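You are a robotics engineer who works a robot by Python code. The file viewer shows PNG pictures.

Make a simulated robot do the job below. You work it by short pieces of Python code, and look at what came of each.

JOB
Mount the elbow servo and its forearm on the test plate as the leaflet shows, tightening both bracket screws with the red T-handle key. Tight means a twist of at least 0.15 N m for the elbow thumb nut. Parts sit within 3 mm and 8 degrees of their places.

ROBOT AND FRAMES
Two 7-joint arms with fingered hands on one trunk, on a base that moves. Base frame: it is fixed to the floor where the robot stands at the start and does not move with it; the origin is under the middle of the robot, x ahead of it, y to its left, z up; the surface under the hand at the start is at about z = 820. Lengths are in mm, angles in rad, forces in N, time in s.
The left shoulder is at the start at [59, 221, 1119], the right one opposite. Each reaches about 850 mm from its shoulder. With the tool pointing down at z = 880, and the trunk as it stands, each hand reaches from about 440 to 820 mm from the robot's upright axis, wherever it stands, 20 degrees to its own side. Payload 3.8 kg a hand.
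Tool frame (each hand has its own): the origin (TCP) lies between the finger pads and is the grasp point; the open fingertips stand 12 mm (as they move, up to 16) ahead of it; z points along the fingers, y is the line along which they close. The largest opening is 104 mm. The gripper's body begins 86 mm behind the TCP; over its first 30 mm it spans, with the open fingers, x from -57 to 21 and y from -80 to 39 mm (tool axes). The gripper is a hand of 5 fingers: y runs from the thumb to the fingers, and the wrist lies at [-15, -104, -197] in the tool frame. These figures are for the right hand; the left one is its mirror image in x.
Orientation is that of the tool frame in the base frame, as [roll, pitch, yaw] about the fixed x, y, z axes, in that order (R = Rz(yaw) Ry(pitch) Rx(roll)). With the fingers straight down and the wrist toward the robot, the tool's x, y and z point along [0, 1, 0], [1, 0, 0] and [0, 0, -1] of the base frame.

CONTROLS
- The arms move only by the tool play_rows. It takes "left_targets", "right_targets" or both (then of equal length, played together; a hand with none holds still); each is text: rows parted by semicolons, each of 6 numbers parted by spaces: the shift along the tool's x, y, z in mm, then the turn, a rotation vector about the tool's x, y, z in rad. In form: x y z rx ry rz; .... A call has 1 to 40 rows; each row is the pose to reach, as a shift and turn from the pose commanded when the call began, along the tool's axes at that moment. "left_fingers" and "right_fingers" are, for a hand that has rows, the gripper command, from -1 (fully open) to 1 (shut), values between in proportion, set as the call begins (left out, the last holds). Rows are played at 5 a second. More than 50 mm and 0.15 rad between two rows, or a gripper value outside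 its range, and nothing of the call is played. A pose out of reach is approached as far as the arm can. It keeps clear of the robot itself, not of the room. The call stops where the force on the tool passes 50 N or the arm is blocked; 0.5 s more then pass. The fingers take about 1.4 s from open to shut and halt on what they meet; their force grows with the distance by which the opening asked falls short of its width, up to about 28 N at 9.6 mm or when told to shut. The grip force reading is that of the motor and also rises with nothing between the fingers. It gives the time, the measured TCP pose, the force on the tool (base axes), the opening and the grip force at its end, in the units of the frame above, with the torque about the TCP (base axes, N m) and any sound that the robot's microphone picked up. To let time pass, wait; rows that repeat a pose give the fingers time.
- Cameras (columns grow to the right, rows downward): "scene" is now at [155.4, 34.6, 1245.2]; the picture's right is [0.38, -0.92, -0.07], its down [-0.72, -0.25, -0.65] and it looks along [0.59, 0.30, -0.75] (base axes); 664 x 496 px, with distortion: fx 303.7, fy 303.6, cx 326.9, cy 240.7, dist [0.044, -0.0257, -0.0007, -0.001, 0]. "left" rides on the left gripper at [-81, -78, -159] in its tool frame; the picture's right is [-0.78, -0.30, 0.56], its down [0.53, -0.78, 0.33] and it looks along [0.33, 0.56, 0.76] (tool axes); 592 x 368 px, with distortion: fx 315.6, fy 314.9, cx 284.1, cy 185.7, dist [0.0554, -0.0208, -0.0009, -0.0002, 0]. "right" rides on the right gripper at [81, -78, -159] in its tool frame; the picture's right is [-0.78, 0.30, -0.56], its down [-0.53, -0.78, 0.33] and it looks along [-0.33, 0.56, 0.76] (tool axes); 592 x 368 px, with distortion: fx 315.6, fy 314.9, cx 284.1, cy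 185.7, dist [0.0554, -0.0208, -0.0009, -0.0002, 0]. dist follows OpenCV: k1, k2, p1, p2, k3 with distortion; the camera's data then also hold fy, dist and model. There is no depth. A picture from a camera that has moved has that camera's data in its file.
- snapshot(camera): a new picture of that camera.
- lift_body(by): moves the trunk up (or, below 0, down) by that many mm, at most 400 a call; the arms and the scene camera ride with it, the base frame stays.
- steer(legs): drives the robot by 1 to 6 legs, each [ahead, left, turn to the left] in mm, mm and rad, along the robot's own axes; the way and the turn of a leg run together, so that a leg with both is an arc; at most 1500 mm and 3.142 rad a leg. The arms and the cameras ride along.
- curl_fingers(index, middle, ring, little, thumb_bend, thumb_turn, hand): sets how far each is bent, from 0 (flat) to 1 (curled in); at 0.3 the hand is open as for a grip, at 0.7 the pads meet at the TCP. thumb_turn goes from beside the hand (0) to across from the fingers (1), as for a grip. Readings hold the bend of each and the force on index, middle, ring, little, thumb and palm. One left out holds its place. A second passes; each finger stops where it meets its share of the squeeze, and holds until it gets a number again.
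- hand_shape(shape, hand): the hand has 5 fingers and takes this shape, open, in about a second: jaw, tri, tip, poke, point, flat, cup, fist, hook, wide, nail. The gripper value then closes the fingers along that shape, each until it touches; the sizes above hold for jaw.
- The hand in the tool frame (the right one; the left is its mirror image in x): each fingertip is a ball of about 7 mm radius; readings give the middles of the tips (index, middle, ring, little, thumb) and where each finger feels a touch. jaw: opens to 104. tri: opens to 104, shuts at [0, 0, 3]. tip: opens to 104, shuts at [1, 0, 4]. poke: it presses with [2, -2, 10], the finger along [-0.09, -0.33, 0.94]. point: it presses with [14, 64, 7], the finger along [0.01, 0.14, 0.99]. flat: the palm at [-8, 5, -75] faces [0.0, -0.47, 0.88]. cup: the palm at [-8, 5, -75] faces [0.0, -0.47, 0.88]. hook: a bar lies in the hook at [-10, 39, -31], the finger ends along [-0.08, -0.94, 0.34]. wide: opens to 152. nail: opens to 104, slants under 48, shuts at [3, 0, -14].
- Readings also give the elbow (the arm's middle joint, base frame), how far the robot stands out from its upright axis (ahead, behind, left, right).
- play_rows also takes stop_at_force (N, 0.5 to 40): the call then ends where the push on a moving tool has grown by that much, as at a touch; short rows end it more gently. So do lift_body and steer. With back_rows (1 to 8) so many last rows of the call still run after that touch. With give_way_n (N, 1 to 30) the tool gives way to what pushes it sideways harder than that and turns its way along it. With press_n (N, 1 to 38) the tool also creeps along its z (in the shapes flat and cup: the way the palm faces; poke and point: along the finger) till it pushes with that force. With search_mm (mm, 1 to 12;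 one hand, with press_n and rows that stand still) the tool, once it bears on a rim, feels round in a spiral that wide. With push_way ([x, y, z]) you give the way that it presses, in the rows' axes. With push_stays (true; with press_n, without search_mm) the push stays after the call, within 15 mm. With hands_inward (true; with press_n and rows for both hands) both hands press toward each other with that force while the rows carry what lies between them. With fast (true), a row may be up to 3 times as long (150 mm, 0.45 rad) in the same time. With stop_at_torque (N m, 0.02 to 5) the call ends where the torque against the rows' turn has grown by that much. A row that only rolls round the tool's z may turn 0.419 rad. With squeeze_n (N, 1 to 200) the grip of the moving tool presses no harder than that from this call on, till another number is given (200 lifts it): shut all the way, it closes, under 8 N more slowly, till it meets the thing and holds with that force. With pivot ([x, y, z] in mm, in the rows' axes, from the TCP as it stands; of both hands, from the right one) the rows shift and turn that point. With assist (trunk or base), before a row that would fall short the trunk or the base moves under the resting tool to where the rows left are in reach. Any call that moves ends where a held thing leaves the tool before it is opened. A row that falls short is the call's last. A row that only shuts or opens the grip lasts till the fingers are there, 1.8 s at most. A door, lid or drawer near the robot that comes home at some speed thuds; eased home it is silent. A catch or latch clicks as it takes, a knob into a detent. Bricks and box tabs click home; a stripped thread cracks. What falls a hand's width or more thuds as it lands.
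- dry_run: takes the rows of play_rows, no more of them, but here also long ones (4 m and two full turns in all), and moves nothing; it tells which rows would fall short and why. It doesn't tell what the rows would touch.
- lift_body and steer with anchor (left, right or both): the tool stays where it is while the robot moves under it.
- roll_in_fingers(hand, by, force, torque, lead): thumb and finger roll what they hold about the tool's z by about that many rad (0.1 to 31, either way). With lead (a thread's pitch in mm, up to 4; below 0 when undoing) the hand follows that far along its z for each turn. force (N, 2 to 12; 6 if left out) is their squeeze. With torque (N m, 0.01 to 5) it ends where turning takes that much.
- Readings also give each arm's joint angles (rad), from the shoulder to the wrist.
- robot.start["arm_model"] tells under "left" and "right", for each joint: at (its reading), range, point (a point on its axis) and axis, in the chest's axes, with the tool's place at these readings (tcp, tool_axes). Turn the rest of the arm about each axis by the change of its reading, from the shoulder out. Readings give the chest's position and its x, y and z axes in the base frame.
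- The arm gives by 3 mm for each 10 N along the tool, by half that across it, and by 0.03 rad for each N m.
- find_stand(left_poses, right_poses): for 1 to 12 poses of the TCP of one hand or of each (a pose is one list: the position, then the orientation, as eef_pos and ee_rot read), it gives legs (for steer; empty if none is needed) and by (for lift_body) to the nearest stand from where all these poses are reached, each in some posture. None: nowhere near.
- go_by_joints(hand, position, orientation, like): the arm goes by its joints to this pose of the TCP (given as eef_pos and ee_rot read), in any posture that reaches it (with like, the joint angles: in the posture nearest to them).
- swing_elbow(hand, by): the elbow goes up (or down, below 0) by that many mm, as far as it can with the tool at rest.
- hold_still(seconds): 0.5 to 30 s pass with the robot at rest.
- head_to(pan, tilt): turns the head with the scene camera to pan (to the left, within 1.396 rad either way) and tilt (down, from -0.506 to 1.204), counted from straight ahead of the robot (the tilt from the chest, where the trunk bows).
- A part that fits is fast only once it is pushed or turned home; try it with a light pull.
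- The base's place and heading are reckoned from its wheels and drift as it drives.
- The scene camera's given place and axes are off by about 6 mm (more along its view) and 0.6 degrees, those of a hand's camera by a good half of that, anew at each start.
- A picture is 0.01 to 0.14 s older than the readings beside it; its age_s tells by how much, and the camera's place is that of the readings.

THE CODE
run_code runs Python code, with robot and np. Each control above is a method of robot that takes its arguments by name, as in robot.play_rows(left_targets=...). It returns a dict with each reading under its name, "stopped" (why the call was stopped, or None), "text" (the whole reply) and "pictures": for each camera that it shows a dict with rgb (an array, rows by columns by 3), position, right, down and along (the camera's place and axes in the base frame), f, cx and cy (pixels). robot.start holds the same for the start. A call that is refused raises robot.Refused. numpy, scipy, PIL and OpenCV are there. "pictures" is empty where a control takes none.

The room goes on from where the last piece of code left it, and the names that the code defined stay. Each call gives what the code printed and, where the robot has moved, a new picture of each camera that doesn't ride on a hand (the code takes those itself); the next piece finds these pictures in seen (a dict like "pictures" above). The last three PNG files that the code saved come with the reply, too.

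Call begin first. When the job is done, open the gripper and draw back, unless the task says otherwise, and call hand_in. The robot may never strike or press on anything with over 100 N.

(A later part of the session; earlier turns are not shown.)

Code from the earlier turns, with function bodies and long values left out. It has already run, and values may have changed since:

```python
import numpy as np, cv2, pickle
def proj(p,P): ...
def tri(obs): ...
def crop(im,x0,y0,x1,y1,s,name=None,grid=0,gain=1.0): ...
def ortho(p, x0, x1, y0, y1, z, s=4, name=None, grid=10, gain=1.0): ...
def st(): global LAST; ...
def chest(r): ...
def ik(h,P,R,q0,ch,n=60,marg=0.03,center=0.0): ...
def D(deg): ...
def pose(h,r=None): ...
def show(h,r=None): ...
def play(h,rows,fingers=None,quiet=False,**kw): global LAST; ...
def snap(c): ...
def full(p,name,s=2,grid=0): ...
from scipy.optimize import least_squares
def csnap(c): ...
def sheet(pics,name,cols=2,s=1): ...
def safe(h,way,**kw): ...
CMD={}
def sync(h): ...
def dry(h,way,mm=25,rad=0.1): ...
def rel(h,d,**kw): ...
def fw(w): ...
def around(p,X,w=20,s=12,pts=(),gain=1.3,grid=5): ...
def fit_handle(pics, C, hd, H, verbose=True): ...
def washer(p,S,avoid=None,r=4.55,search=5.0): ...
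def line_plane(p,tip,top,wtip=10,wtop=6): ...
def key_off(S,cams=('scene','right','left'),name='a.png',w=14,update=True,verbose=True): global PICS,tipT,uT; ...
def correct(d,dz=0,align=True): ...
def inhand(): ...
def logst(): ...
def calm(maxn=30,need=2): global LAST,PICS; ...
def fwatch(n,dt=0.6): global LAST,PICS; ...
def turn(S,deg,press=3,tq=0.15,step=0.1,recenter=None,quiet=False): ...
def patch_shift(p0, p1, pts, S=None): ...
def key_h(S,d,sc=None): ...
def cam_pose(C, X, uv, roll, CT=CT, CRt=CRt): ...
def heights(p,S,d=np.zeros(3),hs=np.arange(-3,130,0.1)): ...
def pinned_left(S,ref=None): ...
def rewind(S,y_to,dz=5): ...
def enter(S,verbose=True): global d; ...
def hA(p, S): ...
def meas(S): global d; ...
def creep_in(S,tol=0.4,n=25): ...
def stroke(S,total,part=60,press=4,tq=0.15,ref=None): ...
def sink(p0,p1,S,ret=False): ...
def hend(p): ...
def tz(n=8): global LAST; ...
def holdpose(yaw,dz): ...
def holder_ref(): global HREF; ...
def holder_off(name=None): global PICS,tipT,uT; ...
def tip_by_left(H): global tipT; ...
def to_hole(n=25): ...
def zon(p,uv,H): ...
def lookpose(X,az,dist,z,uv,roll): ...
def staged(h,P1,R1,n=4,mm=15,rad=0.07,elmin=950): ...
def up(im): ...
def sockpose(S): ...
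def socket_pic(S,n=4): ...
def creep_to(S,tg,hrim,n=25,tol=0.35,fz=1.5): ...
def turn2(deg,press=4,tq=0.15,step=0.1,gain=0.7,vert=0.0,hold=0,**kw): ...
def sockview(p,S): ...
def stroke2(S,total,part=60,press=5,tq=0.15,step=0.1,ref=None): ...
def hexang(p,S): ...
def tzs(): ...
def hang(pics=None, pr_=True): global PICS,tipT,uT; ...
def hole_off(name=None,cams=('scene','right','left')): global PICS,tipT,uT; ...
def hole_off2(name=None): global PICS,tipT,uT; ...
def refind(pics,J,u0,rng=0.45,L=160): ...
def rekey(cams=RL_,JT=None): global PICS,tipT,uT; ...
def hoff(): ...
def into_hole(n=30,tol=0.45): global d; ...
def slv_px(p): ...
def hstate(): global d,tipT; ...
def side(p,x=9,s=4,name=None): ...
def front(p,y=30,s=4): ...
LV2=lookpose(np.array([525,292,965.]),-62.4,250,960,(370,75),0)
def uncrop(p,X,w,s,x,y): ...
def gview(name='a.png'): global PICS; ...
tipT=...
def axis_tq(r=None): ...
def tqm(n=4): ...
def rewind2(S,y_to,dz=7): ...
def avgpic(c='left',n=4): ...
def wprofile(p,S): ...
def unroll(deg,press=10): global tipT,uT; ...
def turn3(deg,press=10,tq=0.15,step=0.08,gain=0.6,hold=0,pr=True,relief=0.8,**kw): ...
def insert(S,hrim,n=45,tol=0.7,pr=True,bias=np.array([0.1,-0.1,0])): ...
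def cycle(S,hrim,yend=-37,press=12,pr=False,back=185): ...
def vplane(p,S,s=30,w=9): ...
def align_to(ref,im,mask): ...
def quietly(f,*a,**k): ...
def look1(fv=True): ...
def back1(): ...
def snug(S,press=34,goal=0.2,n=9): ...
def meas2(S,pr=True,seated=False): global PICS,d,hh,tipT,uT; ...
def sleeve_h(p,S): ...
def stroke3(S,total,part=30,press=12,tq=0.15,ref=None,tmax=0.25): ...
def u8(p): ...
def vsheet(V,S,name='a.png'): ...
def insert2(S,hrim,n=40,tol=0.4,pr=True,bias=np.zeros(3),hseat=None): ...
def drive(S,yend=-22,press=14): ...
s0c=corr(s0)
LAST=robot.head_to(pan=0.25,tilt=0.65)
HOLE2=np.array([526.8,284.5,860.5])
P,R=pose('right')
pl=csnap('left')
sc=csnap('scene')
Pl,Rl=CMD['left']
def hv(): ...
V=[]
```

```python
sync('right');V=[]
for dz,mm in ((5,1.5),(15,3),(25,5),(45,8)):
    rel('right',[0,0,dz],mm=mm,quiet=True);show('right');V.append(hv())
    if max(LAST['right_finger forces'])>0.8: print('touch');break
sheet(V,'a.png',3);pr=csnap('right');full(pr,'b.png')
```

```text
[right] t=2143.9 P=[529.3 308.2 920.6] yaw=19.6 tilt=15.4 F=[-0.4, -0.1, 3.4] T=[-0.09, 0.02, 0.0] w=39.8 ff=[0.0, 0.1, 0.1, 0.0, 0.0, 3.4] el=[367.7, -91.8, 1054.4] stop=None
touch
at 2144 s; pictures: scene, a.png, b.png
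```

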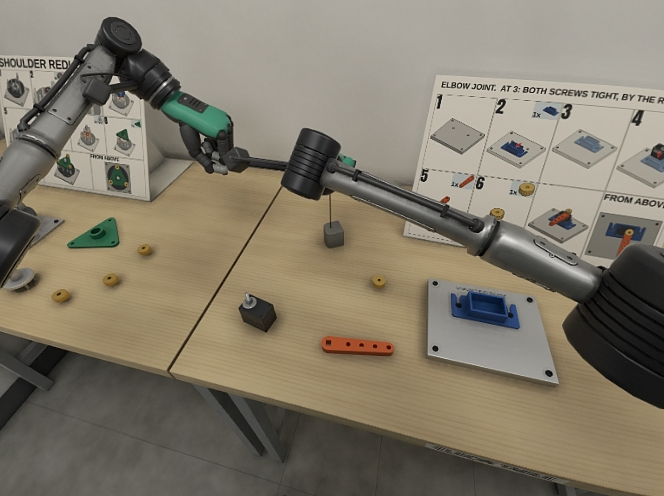

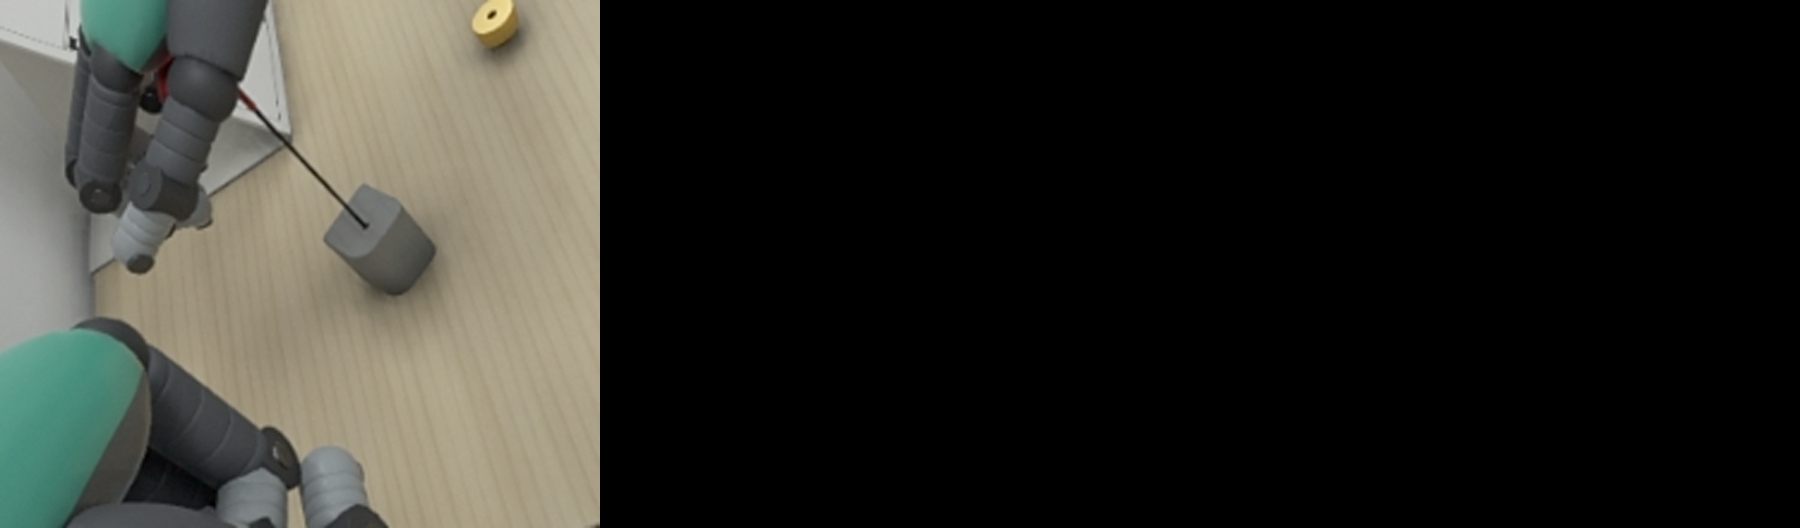

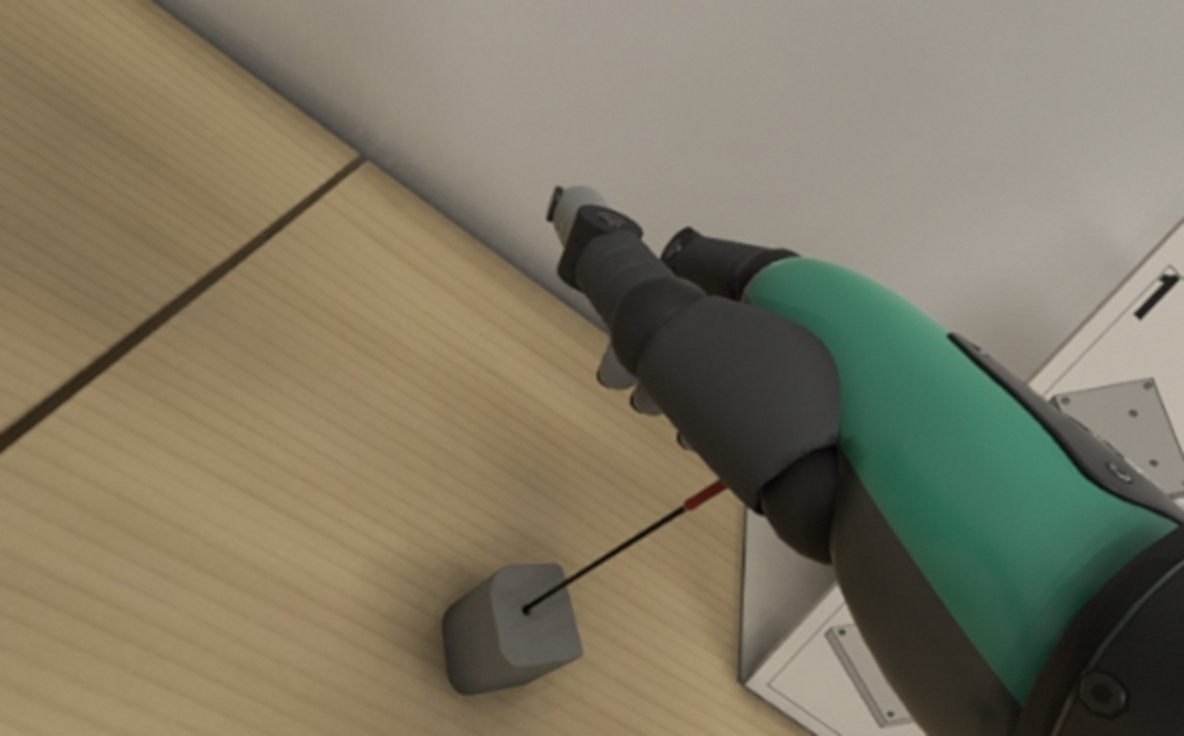

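```python
V=[]
for dz,mm in ((6,1.5),(12,3),(25,5),(45,8)):
    rel('right',[0,0,dz],mm=mm,quiet=True);show('right');V.append(hv())
    if max(LAST['right_finger forces'][:5])>0.8: print('touch');break
sheet(V,'a.png',3);pr=csnap('right');full(pr,'b.png')
```

```text
[right] t=2144.9 P=[530.8 307.7 925.4] yaw=19.5 tilt=15.5 F=[-0.1, 0.2, -0.2] T=[-0.04, -0.01, 0.03] w=39.8 ff=[0.0, 0.0, 0.0, 0.1, 0.0, 0.0] el=[367.1, -94.9, 1058.4] stop=None
[right] t=2146.2 P=[531.3 308.2 939. ] yaw=19.5 tilt=15.5 F=[0.0, -0.1, -1.3] T=[0.02, 0.01, -0.01] w=39.8 ff=[0.1, 0.1, 0.1, 0.0, 0.0, 0.0] el=[367.5, -92.9, 1059.8] stop=None
[right] t=2147.7 P=[530.8 308.3 964. ] yaw=19.5 tilt=15.5 F=[-0.3, -0.9, 0.6] T=[-0.01, 0.04, 0.02] w=39.8 ff=[0.1, 0.1, 0.0, 0.1, 0.0, 0.0] el=[370.0, -90.6, 1071.6] stop=None
[right] t=2149.3 P=[ 530.1  310.  1008. ] yaw=19.5 tilt=15.5 F=[0.1, 0.4, -0.4] T=[0.0, 0.03, 0.02] w=39.8 ff=[0.0, 0.1, 0.0, 0.0, 0.1, 0.0] el=[376.6, -87.2, 1100.0] stop=None
at 2149 s; pictures: scene, a.png, b.png
```

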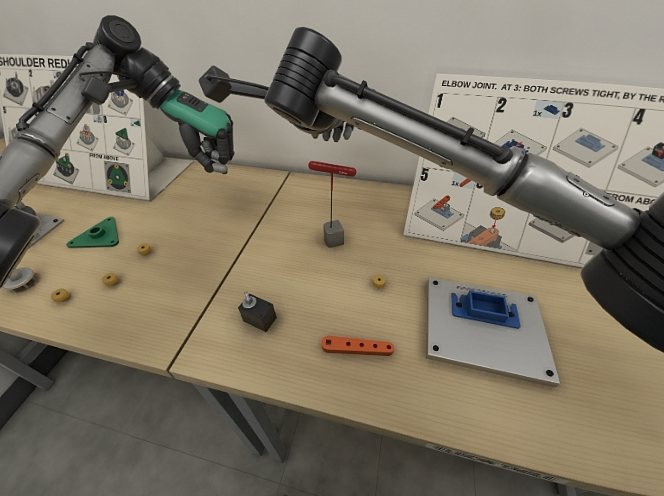

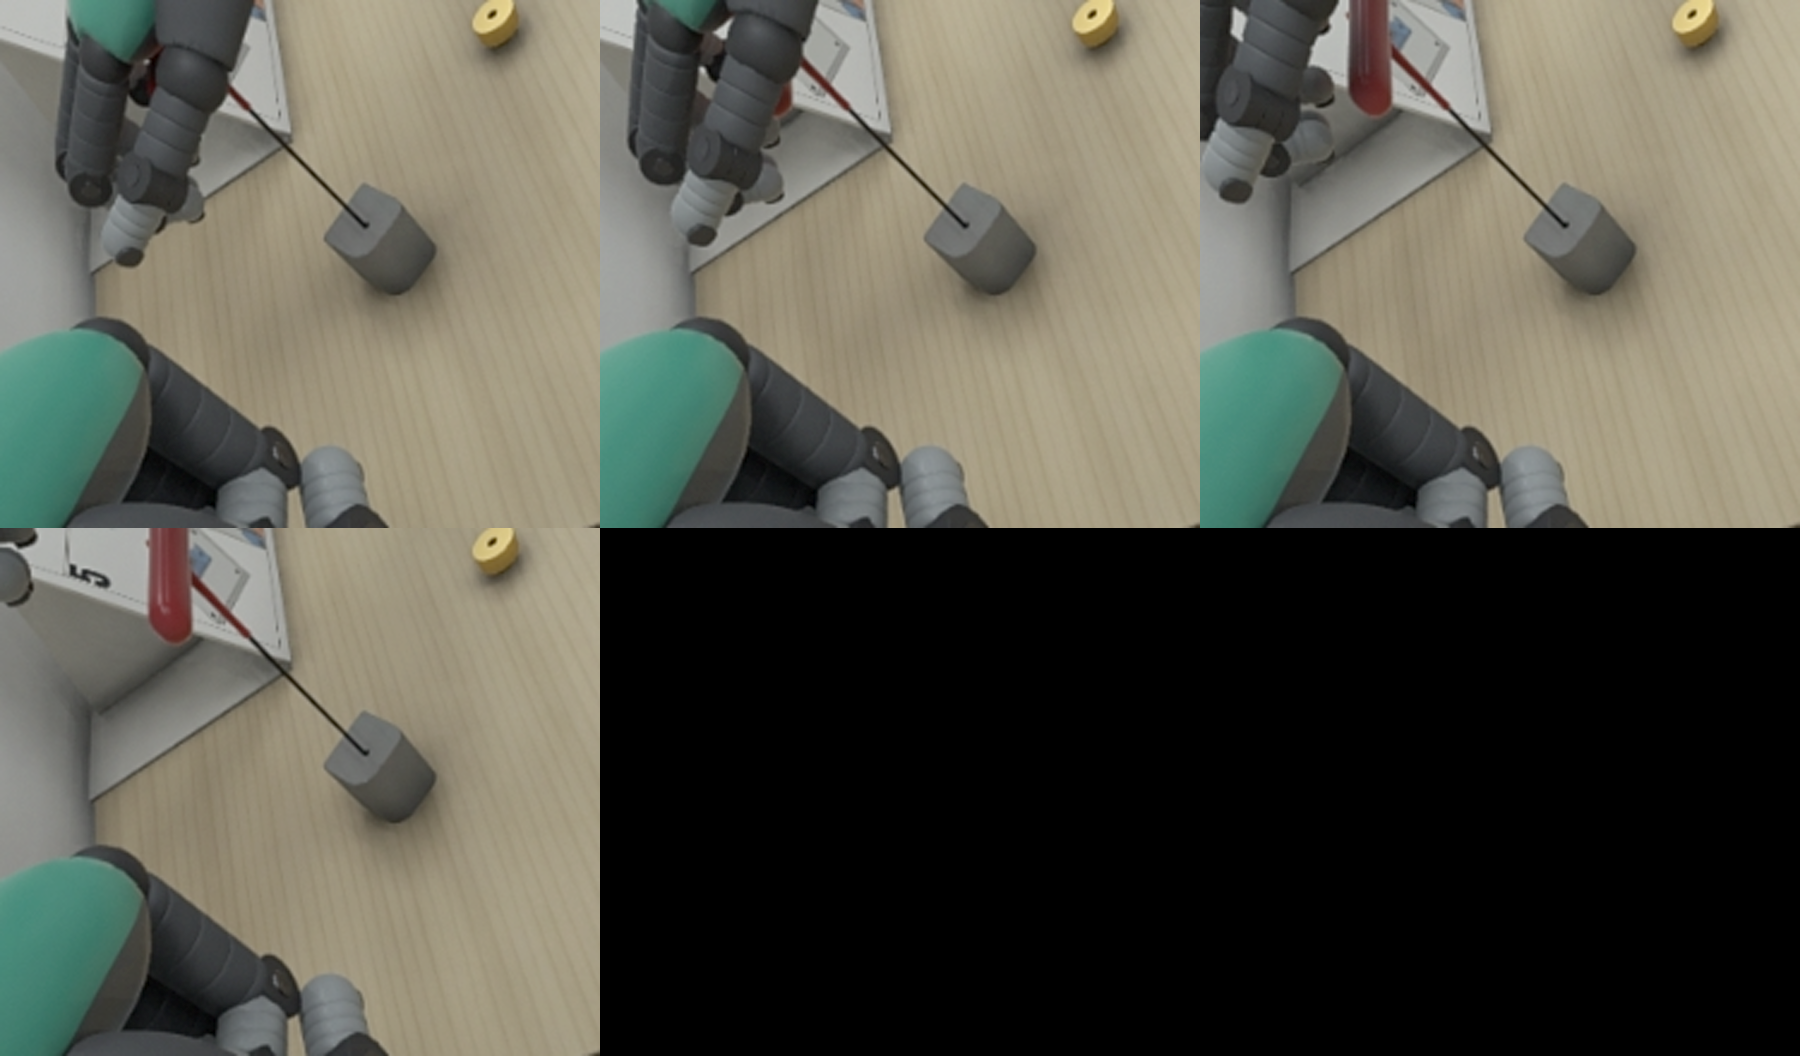

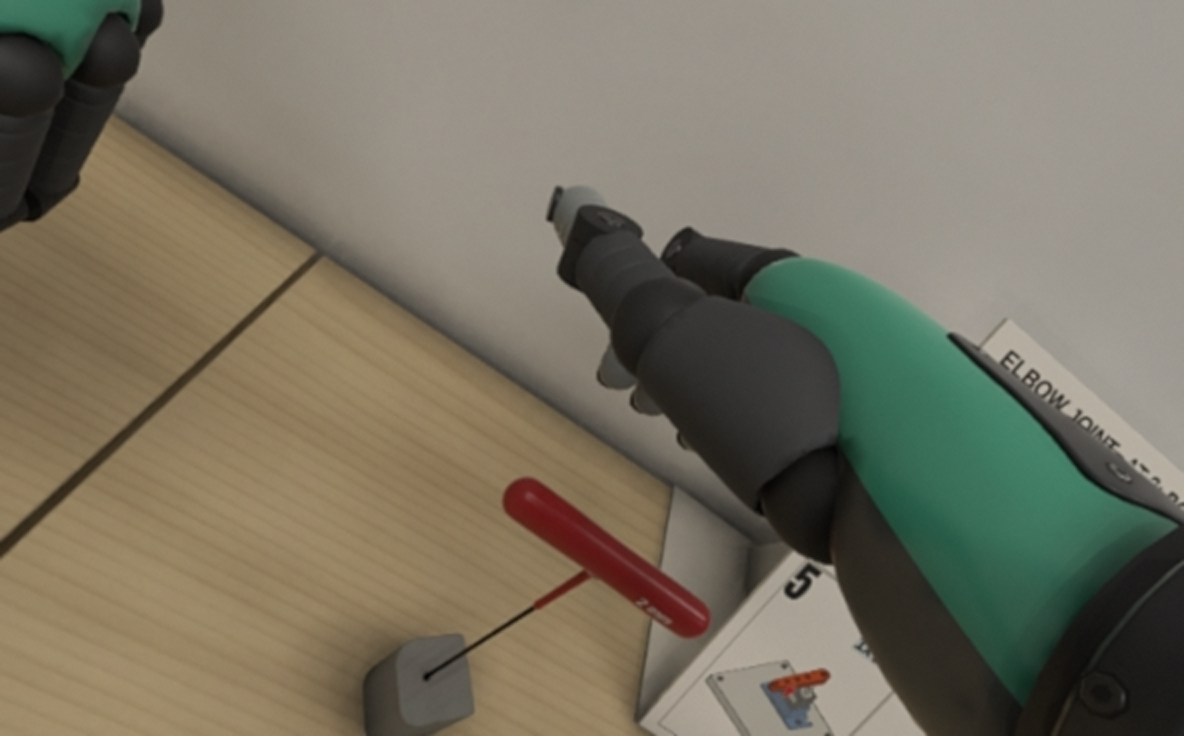

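```python
pl=csnap('left');sc=csnap('scene')
C,Rh,A_,B_=fit_handle([pr,pl,sc],np.array([527,284,989.]),107,HOLE2)
C0,_,_,_=fit_handle([s0c,s0c],np.array([528.5,283.5,989.]),107,np.array([528.5,283.5,861]))
rel('right',[0,0,45],mm=12,quiet=True)
print(staged('right',np.array([470,-150,1020.]),D(20),n=3,mm=25,rad=0.1,elmin=1000));st()
LAST=robot.head_to(pan=0.25,tilt=0.85);st();sc=csnap('scene')
sheet([ortho(sc,270,370,260,360,858,s=8,gain=1.5),ortho(sc,300,400,90,210,826,s=8,gain=1.2)],'a.png',2)
```

```text
handle [532.703 283.17  989.176] 102.6 [207, 75, 95] 0.76
handle [ 473.771  259.34  1022.569] 113.0 [102, 102] 0.41
   [508.5, 156.3, 1041.2] el [396.8, -221.7, 1109.4] [1.538, 0.445, -1.19, 1.915, 0.726, -1.621, 1.203] None
   [490.4, 4.0, 1031.2] el [346.6, -362.5, 1104.7] [1.407, 0.946, -1.012, 2.267, 0.963, -1.581, 1.084] None
   [472.9, -149.5, 1022.0] el [208.3, -475.8, 1160.1] [1.265, 1.592, -0.855, 2.407, 1.33, -1.276, 0.792] None
True
at 2173 s; pictures: scene, a.png
```

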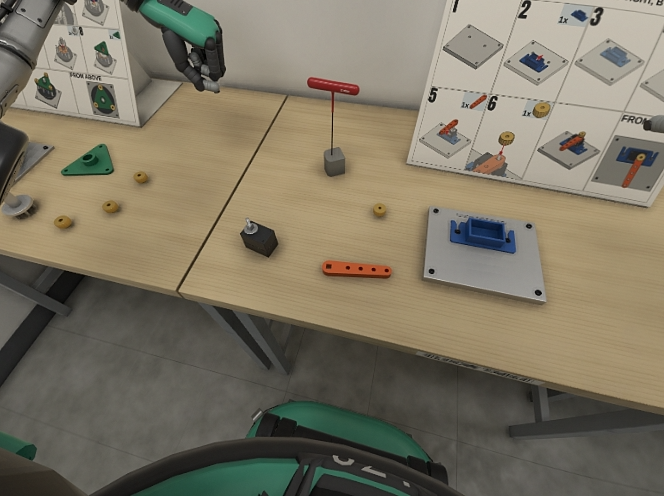

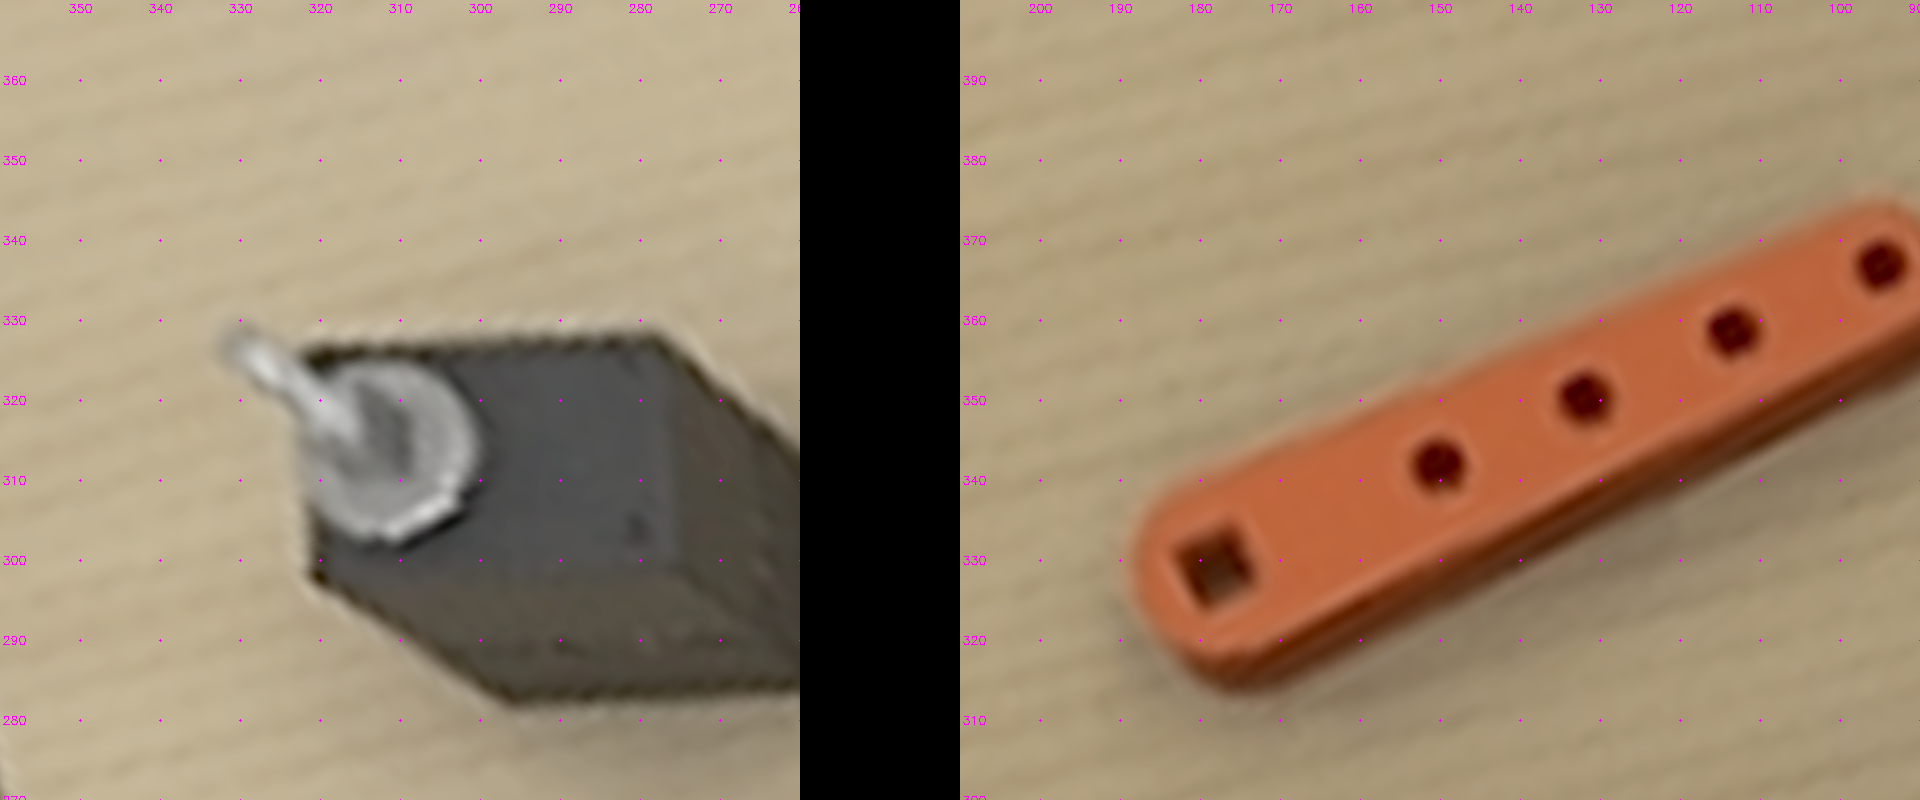

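```python
CH=chest(LAST);q=np.array(LAST['left_joint angles']);print(q,CH[0])
for P,y in [((400,380,950),-20),((340,320,930),40),((313,299,920),92),((313,299,850),92),((313,299,920),92),((370,200,920),40),((440,80,920),-20),((494,-14,920),-74),((494,-14,865),-74)]:
    q,e,el=ik('left',np.array(P,float),D(y),q,CH,center=0.05);print(P,y,q.round(2),round(e,1),el.round())
sync('left')
print(dry('left',[((400,400,950),D(-20)),((313,299,920),D(92)),((313,299,850),None)],mm=40,rad=0.14)['text'][:600])
print(dry('left',[((400,400,950),D(-20)),((313,299,920),D(92)),((400,150,920),D(10)),((494,-14,920),D(-74)),((494,-14,865),D(-74))],mm=100,rad=0.3)['text'][:600])
```

```text
[ 1.264  0.752 -0.581  0.977  1.55  -1.756 -1.292] [  10.6    3.  1152.4]
(400, 380, 950) -20 [ 0.7   1.2  -0.42  2.04  1.37 -1.2  -0.01] 0.0 [  -2.  507. 1063.]
(340, 320, 930) 40 [ 0.78  1.06 -0.7   2.46  0.64 -1.84  1.4 ] 0.0 [  33.  493. 1033.]
(313, 299, 920) 92 [ 2.    0.82 -1.96  2.27  1.37 -1.91  2.74] 0.0 [ 143.  471. 1200.]
(313, 299, 850) 92 [ 1.84  0.78 -2.02  2.22  1.19 -1.83  2.79] 0.0 [ 157.  467. 1162.]
(313, 299, 920) 92 [ 2.02  0.81 -1.97  2.27  1.37 -1.9   2.74] 0.0 [ 143.  470. 1203.]
(370, 200, 920) 40 [ 1.99  0.67 -1.92  2.32  1.05 -1.61  2.1 ] 0.0 [ 177.  444. 1206.]
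(440, 80, 920) -20 [ 1.9   0.55 -1.84  2.06  1.05 -0.98  1.1 ] 0.0 [ 207.  419. 1188.]
(494, -14, 920) -74 [ 1.68  0.21 -1.62  1.42  1.82 -0.92 -0.46] 0.0 [ 261.  336. 1137.]
(494, -14, 865) -74 [ 1.54  0.2  -1.6   1.38  1.71 -0.89 -0.49] 0.0 [ 258.  332. 1097.]
every row is in reach
left fingertips at the last pose, as now bent (base frame): [[319.0, 293.0, 910.0], [303.0, 290.0, 910.0], [288.0, 287.0, 914.0], [276.0, 287.0, 919.0], [331.0, 315.0, 871.0]]
every row is in reach
left fingertips at the last pose, as now bent (base frame): [[486.0, -12.0, 925.0], [501.0, -6.0, 925.0], [514.0, 1.0, 929.0], [526.0, 4.0, 934.0], [480.0, -37.0, 886.0]]
at 2173 s; pictures: scene
```

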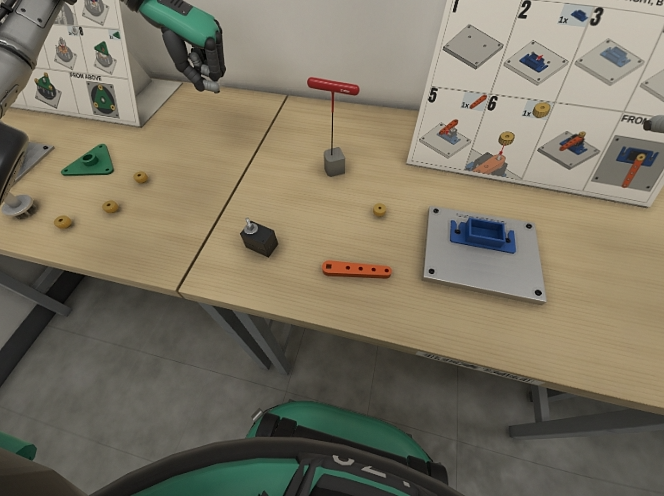

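```python
print(staged('left',np.array([390,400,950.]),D(-15),n=2,mm=20,rad=0.1,elmin=950))
pA=csnap('left')
print(staged('left',np.array([330,320,935.]),D(45),n=2,mm=20,rad=0.1,elmin=950));st();pB=csnap('left')
print(staged('left',np.array([313,299,920.]),D(92),n=2,mm=20,rad=0.1,elmin=950))
LAST=robot.hand_shape(shape='tri',hand='left');sync('left');play('left',[np.zeros(6)]*3,fw(75),True);st();show('left')
pC=csnap('left');full(pB,'a.png');full(pC,'b.png')
```

```text
[428.7, 442.4, 955.7] el [49.5, 495.0, 1043.8] [0.869, 1.023, -0.421, 1.62, 1.559, -1.429, -0.649] None
   [389.2, 398.2, 951.1] el [-21.5, 510.8, 1074.6] [0.602, 1.278, -0.346, 2.059, 1.368, -1.164, 0.049] None
True
   [361.0, 359.1, 942.6] el [-24.9, 509.7, 1074.3] [0.567, 1.272, -0.394, 2.361, 0.915, -1.375, 0.874] None
   [330.6, 319.0, 936.3] el [40.1, 484.0, 1013.6] [0.731, 0.983, -0.632, 2.482, 0.595, -1.97, 1.431] None
True
   [321.2, 309.5, 928.1] el [95.7, 500.2, 1116.7] [1.524, 1.018, -1.468, 2.4, 0.942, -2.012, 2.173] None
   [312.6, 300.7, 921.6] el [140.1, 478.8, 1169.6] [1.84, 0.859, -1.792, 2.279, 1.295, -2.014, 2.71] None
True
[left] t=2189.4 P=[312.3 300.7 921.6] yaw=92.0 tilt=0.1 F=[0.2, 0.1, 0.1] T=[-0.01, 0.02, 0.0] w=73.7 ff=[0.0, 0.0, 0.0, 0.0, 0.0, 0.1] el=[140.1, 478.8, 1169.6] stop=None
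at 2189 s; pictures: scene, a.png, b.png
```

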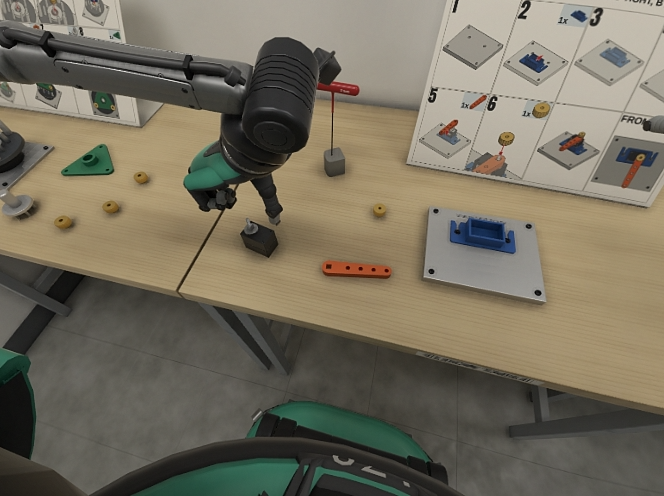

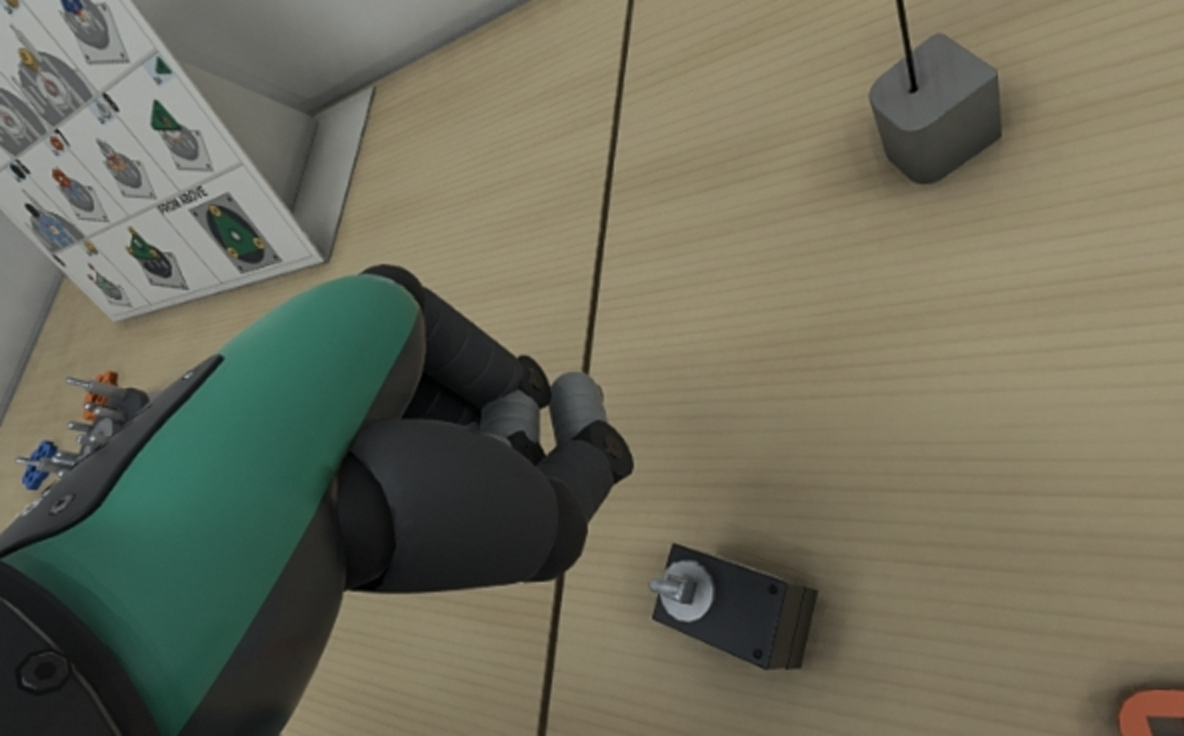

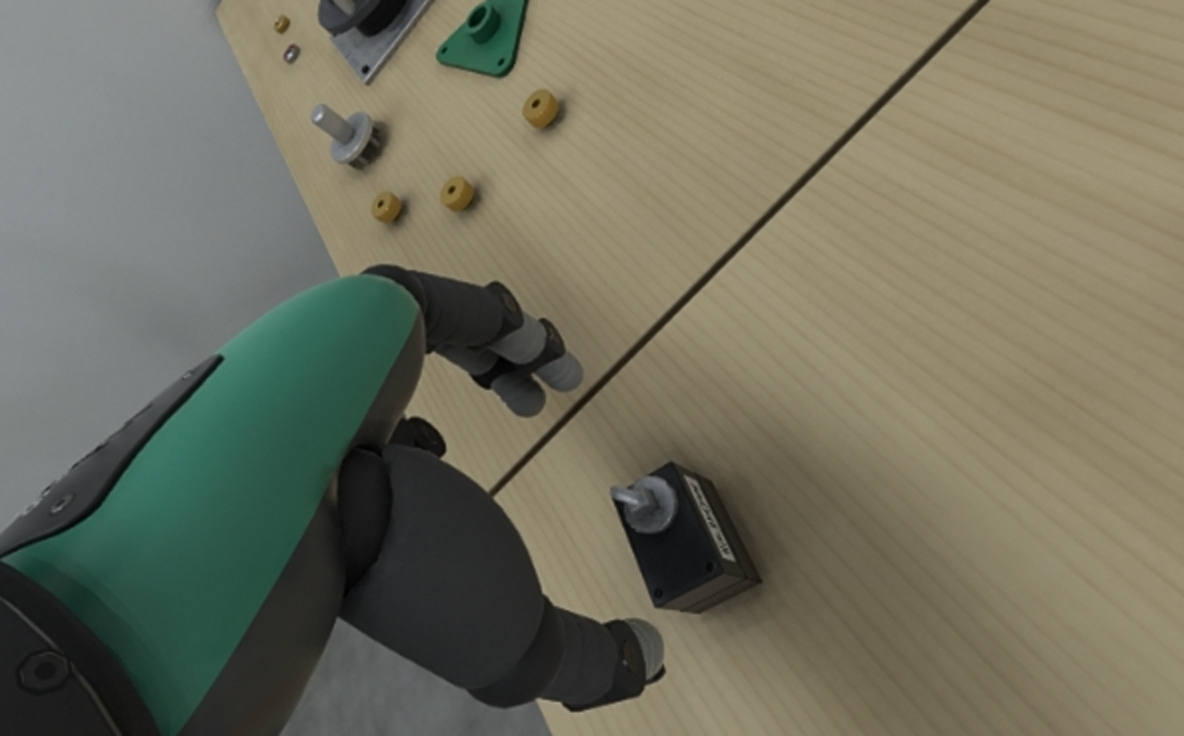

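```python
sc=csnap('scene')
sheet([crop(pB,315,260,420,345,8,grid=5,gain=1.6),crop(pC,295,222,400,315,8,grid=5,gain=1.6)],'a.png',2)
sheet([ortho(p,285,345,265,340,858,s=8,gain=1.7) for p in (pB,pC,sc)],'b.png',3)
```

```text
at 2189 s; pictures: a.png, b.png
```

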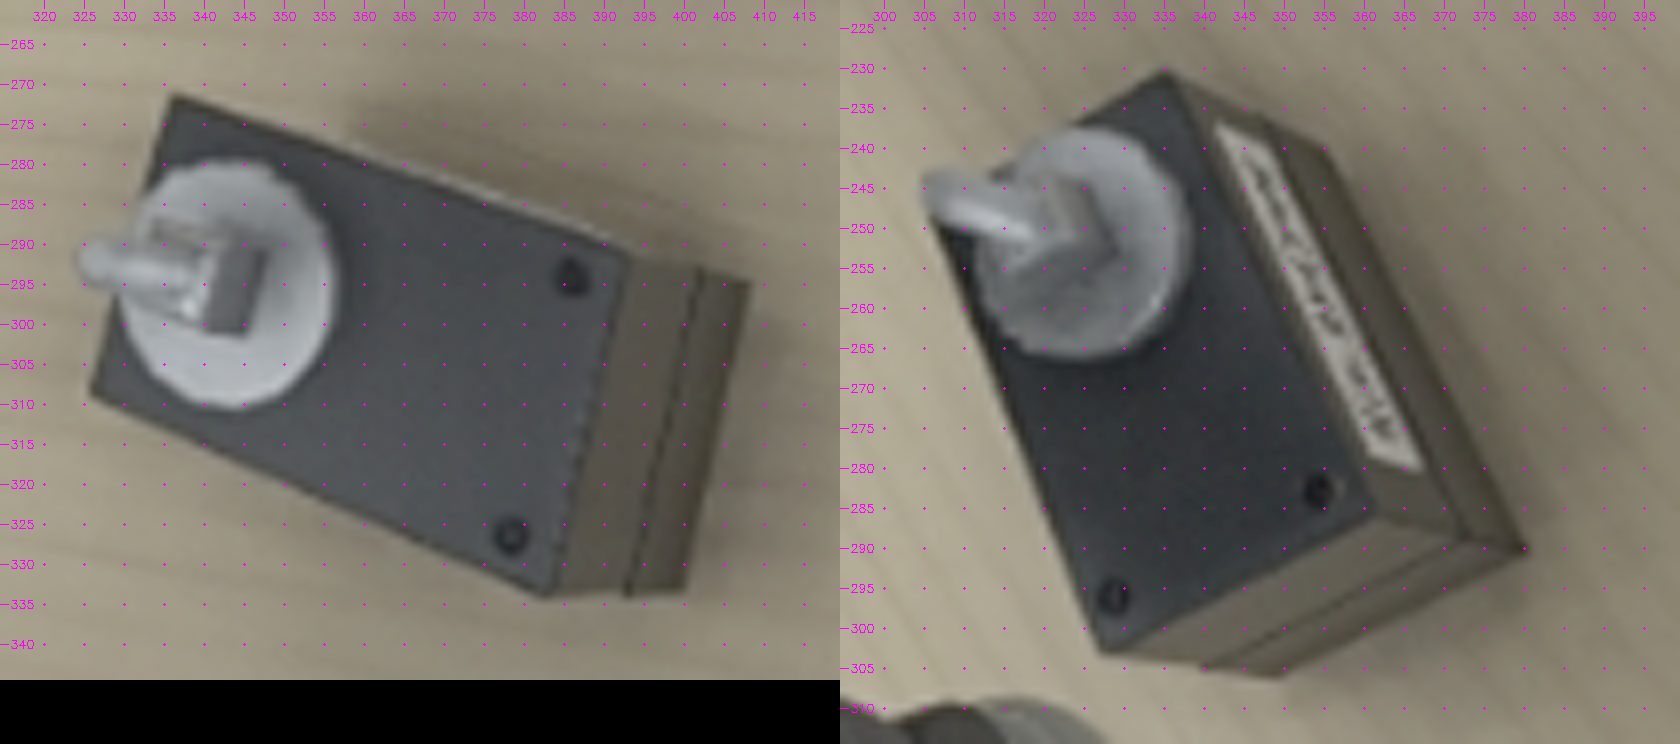

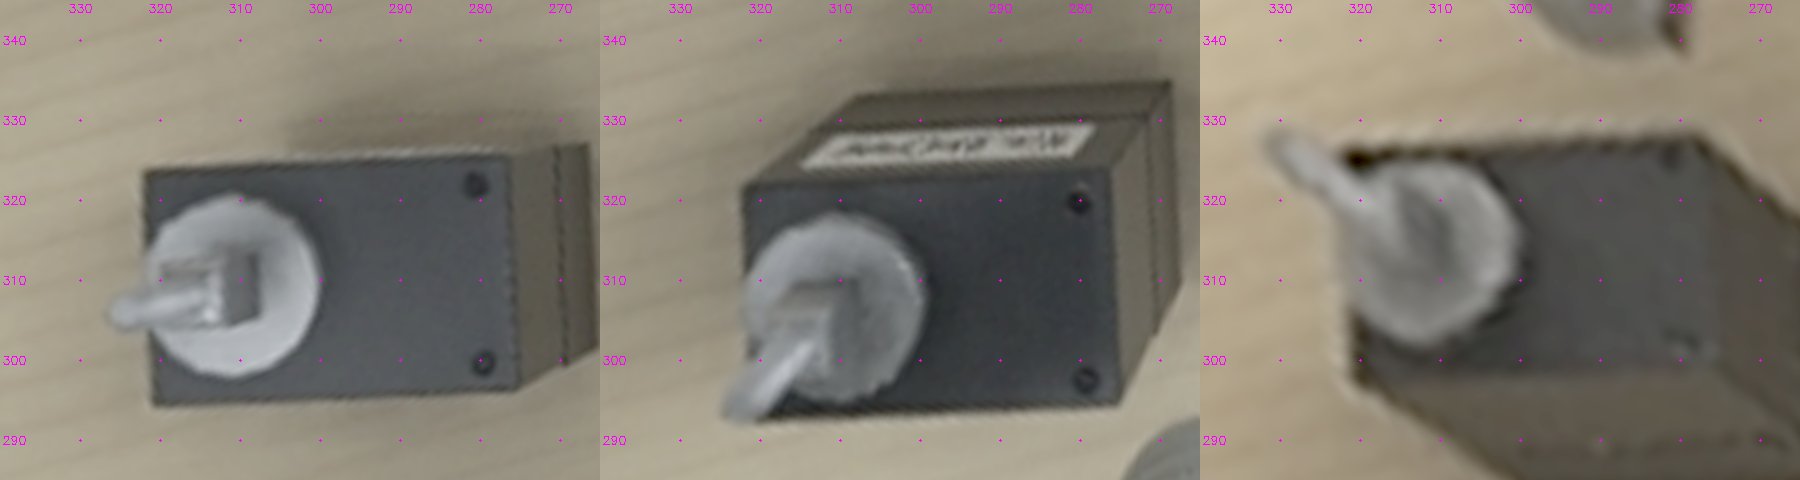

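```python
def boxpt(z,i,j,k):
    c=np.array([np.cos(z[2]),np.sin(z[2]),0]);s=np.array([-c[1],c[0],0]);return np.array([z[0],z[1],z[6]])+c*i*z[3]/2+s*j*z[4]/2+np.array([0,0,k*z[5]])
obs=[(pB,(1,-1,1),(336.2,271.2)),(pB,(-1,-1,1),(393.2,291.3)),(pB,(-1,1,1),(383,334.3)),(pB,(1,1,1),(325.7,308.8)),(pB,(-1,-1,0),(408.5,294.6)),(pB,(-1,1,0),(400,333.2)),
(pC,(1,-1,1),(335,230.2)),(pC,(-1,-1,1),(361.7,285.2)),(pC,(-1,1,1),(327,303.2)),(pC,(1,-1,0),(355,239.8)),(pC,(-1,-1,0),(380.5,290)),(pC,(-1,1,0),(349.5,306.2))]
def f(z):
    return np.concatenate([proj(p,boxpt(z,*k)+(np.r_[z[7:9],0] if p is pB else 0))[0]-uv for p,k,uv in obs]+[[(z[6]-820)*2],z[7:9]*0.3])
s=least_squares(f,[310,298,1.6,46,29,40,820,0,0]);z=s.x;print(z,np.degrees(z[2]),np.abs(s.fun).max());SV=z
# heights on the shaft
ax=boxpt(z,0,0,1)+11*np.array([np.cos(z[2]),np.sin(z[2]),0])
print(tri([(pB,326.7,292),(pC,307.5,245.8)]),ax)
for h in (0,2,4,8,10,12,20,24,26): print(h,proj(pC,ax+[0,0,h]).round(1),proj(pB,ax+[z[7],z[8],h]).round(1))
```

```text
[308.837 298.186   1.619  45.446  29.376  40.01  820.009   1.362  -0.3  ] 92.78425789944868 0.4930756024582479
(array([310.104, 307.15 , 892.498]), [0.07, 0.07]) [308.303 309.173 860.019]
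0 [[325.7 252.3]] [[344.3 295. ]]
2 [[324.5 251.8]] [[343.2 294.9]]
4 [[323.3 251.4]] [[342.  294.7]]
8 [[320.9 250.4]] [[339.8 294.3]]
10 [[319.6 250. ]] [[338.6 294.1]]
12 [[318.4 249.5]] [[337.4 293.9]]
20 [[313.2 247.5]] [[332.6 293.1]]
24 [[310.5 246.5]] [[330.1 292.6]]
26 [[309.1 246. ]] [[328.8 292.4]]
at 2189 s; pictures: none, as the robot has not moved
```

```python
G=np.array([308.9,298.2,854.5]);RG=D(92.8)
safe('left',[(G+[0,0,35],RG)],mm=8,quiet=True,stop_at_force=4,fingers=fw(68));show('left')
safe('left',[(G,RG)],mm=5,quiet=True,stop_at_force=4,hold=1);show('left')
safe('left',[(G,RG)],mm=5,fingers=fw(54),hold=2,quiet=True);show('left');print(LAST['left_fingertips'])
pD=csnap('left');full(pD,'a.png')
```

```text
[left] t=2191.2 P=[309.5 296.6 888.8] yaw=92.3 tilt=0.0 F=[-0.1, -0.1, -0.3] T=[0.01, -0.01, -0.02] w=68.8 ff=[0.0, 0.1, 0.0, 0.0, 0.0, 0.1] el=[147.8, 471.7, 1178.7] stop=None
[left] t=2193.0 P=[308.2 298.5 854.7] yaw=92.8 tilt=0.1 F=[0.0, 0.2, -0.3] T=[0.03, -0.01, -0.03] w=68.8 ff=[0.1, 0.0, 0.1, 0.1, 0.0, 0.0] el=[154.7, 465.2, 1166.4] stop=None
[left] t=2194.2 P=[308.3 298.4 854.3] yaw=92.8 tilt=0.1 F=[0.3, -0.2, -0.2] T=[0.0, 0.0, 0.0] w=53.5 ff=[0.0, 0.1, 0.1, 0.0, 0.0, 0.0] el=[156.4, 466.7, 1163.6] stop=None
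[[-9.4, 34.4, 2.8], [8.8, 34.2, 4.2], [25.2, -7.9, -56.2], [36.8, -7.6, -61.7], [-0.2, -34.7, 3.4]]
at 2194 s; pictures: scene, a.png
```

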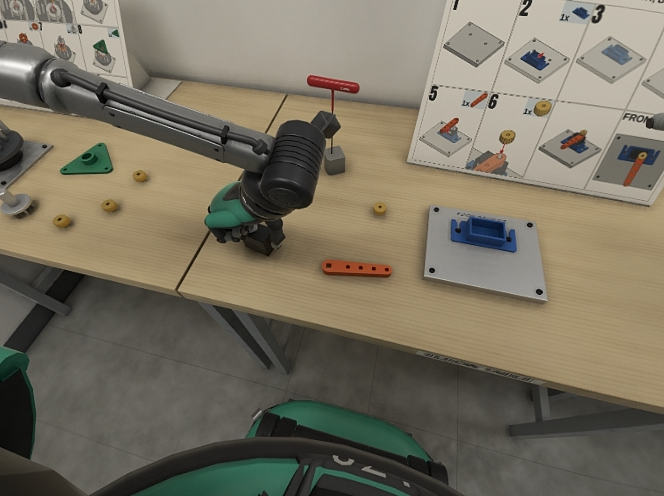

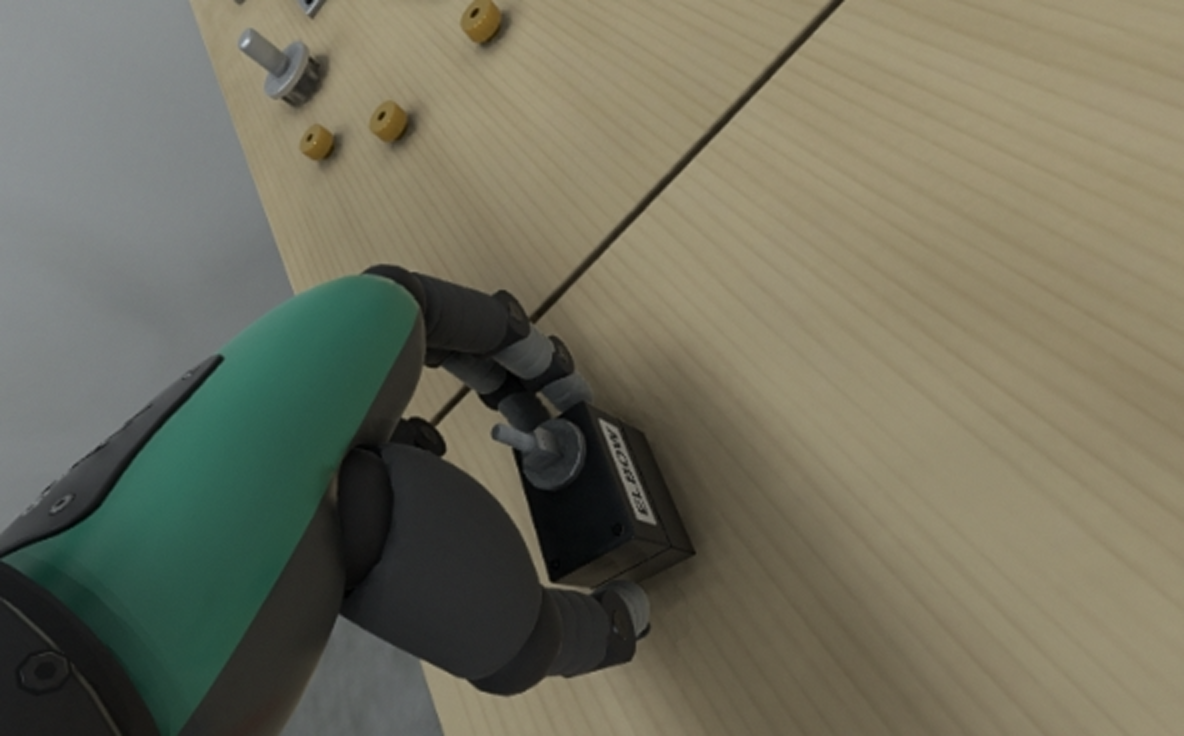

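```python
play('left',[np.zeros(6)]*4,fw(38),True);st();show('left');print(LAST['left_touch'],LAST['left_fingertips'])
if LAST['left_finger forces'][4]>5:
    rel('left',[0,0,12],mm=3,quiet=True);st();show('left');print(LAST['left_mean force'])
pD=csnap('left');crop(pD,230,180,370,310,7,'a.png',grid=5,gain=1.8)
```

```text
[left] t=2196.6 P=[308.6 297.4 852.9] yaw=92.8 tilt=0.1 F=[0.0, -1.4, -0.8] T=[-0.01, 0.02, 0.01] w=41.6 ff=[4.8, 4.8, 0.1, 0.0, 9.7, 0.0] el=[156.4, 466.7, 1163.6] stop=None
[[-8.8, 22.9, 3.6], [8.9, 23.4, 3.3], None, None, [-0.1, -23.1, 2.4]] [[-9.2, 27.9, 3.1], [8.8, 28.5, 3.7], [25.0, -4.9, -64.9], [36.4, -5.9, -71.1], [0.4, -28.6, 3.4]]
[left] t=2198.3 P=[308.9 297.6 865.1] yaw=92.8 tilt=0.1 F=[-0.4, -0.6, -1.5] T=[0.01, -0.02, 0.0] w=41.6 ff=[4.7, 4.9, 0.0, 0.1, 9.5, 0.1] el=[151.6, 469.4, 1169.6] stop=None
[0.18, 0.05, -0.8]
at 2198 s; pictures: scene, a.png
```

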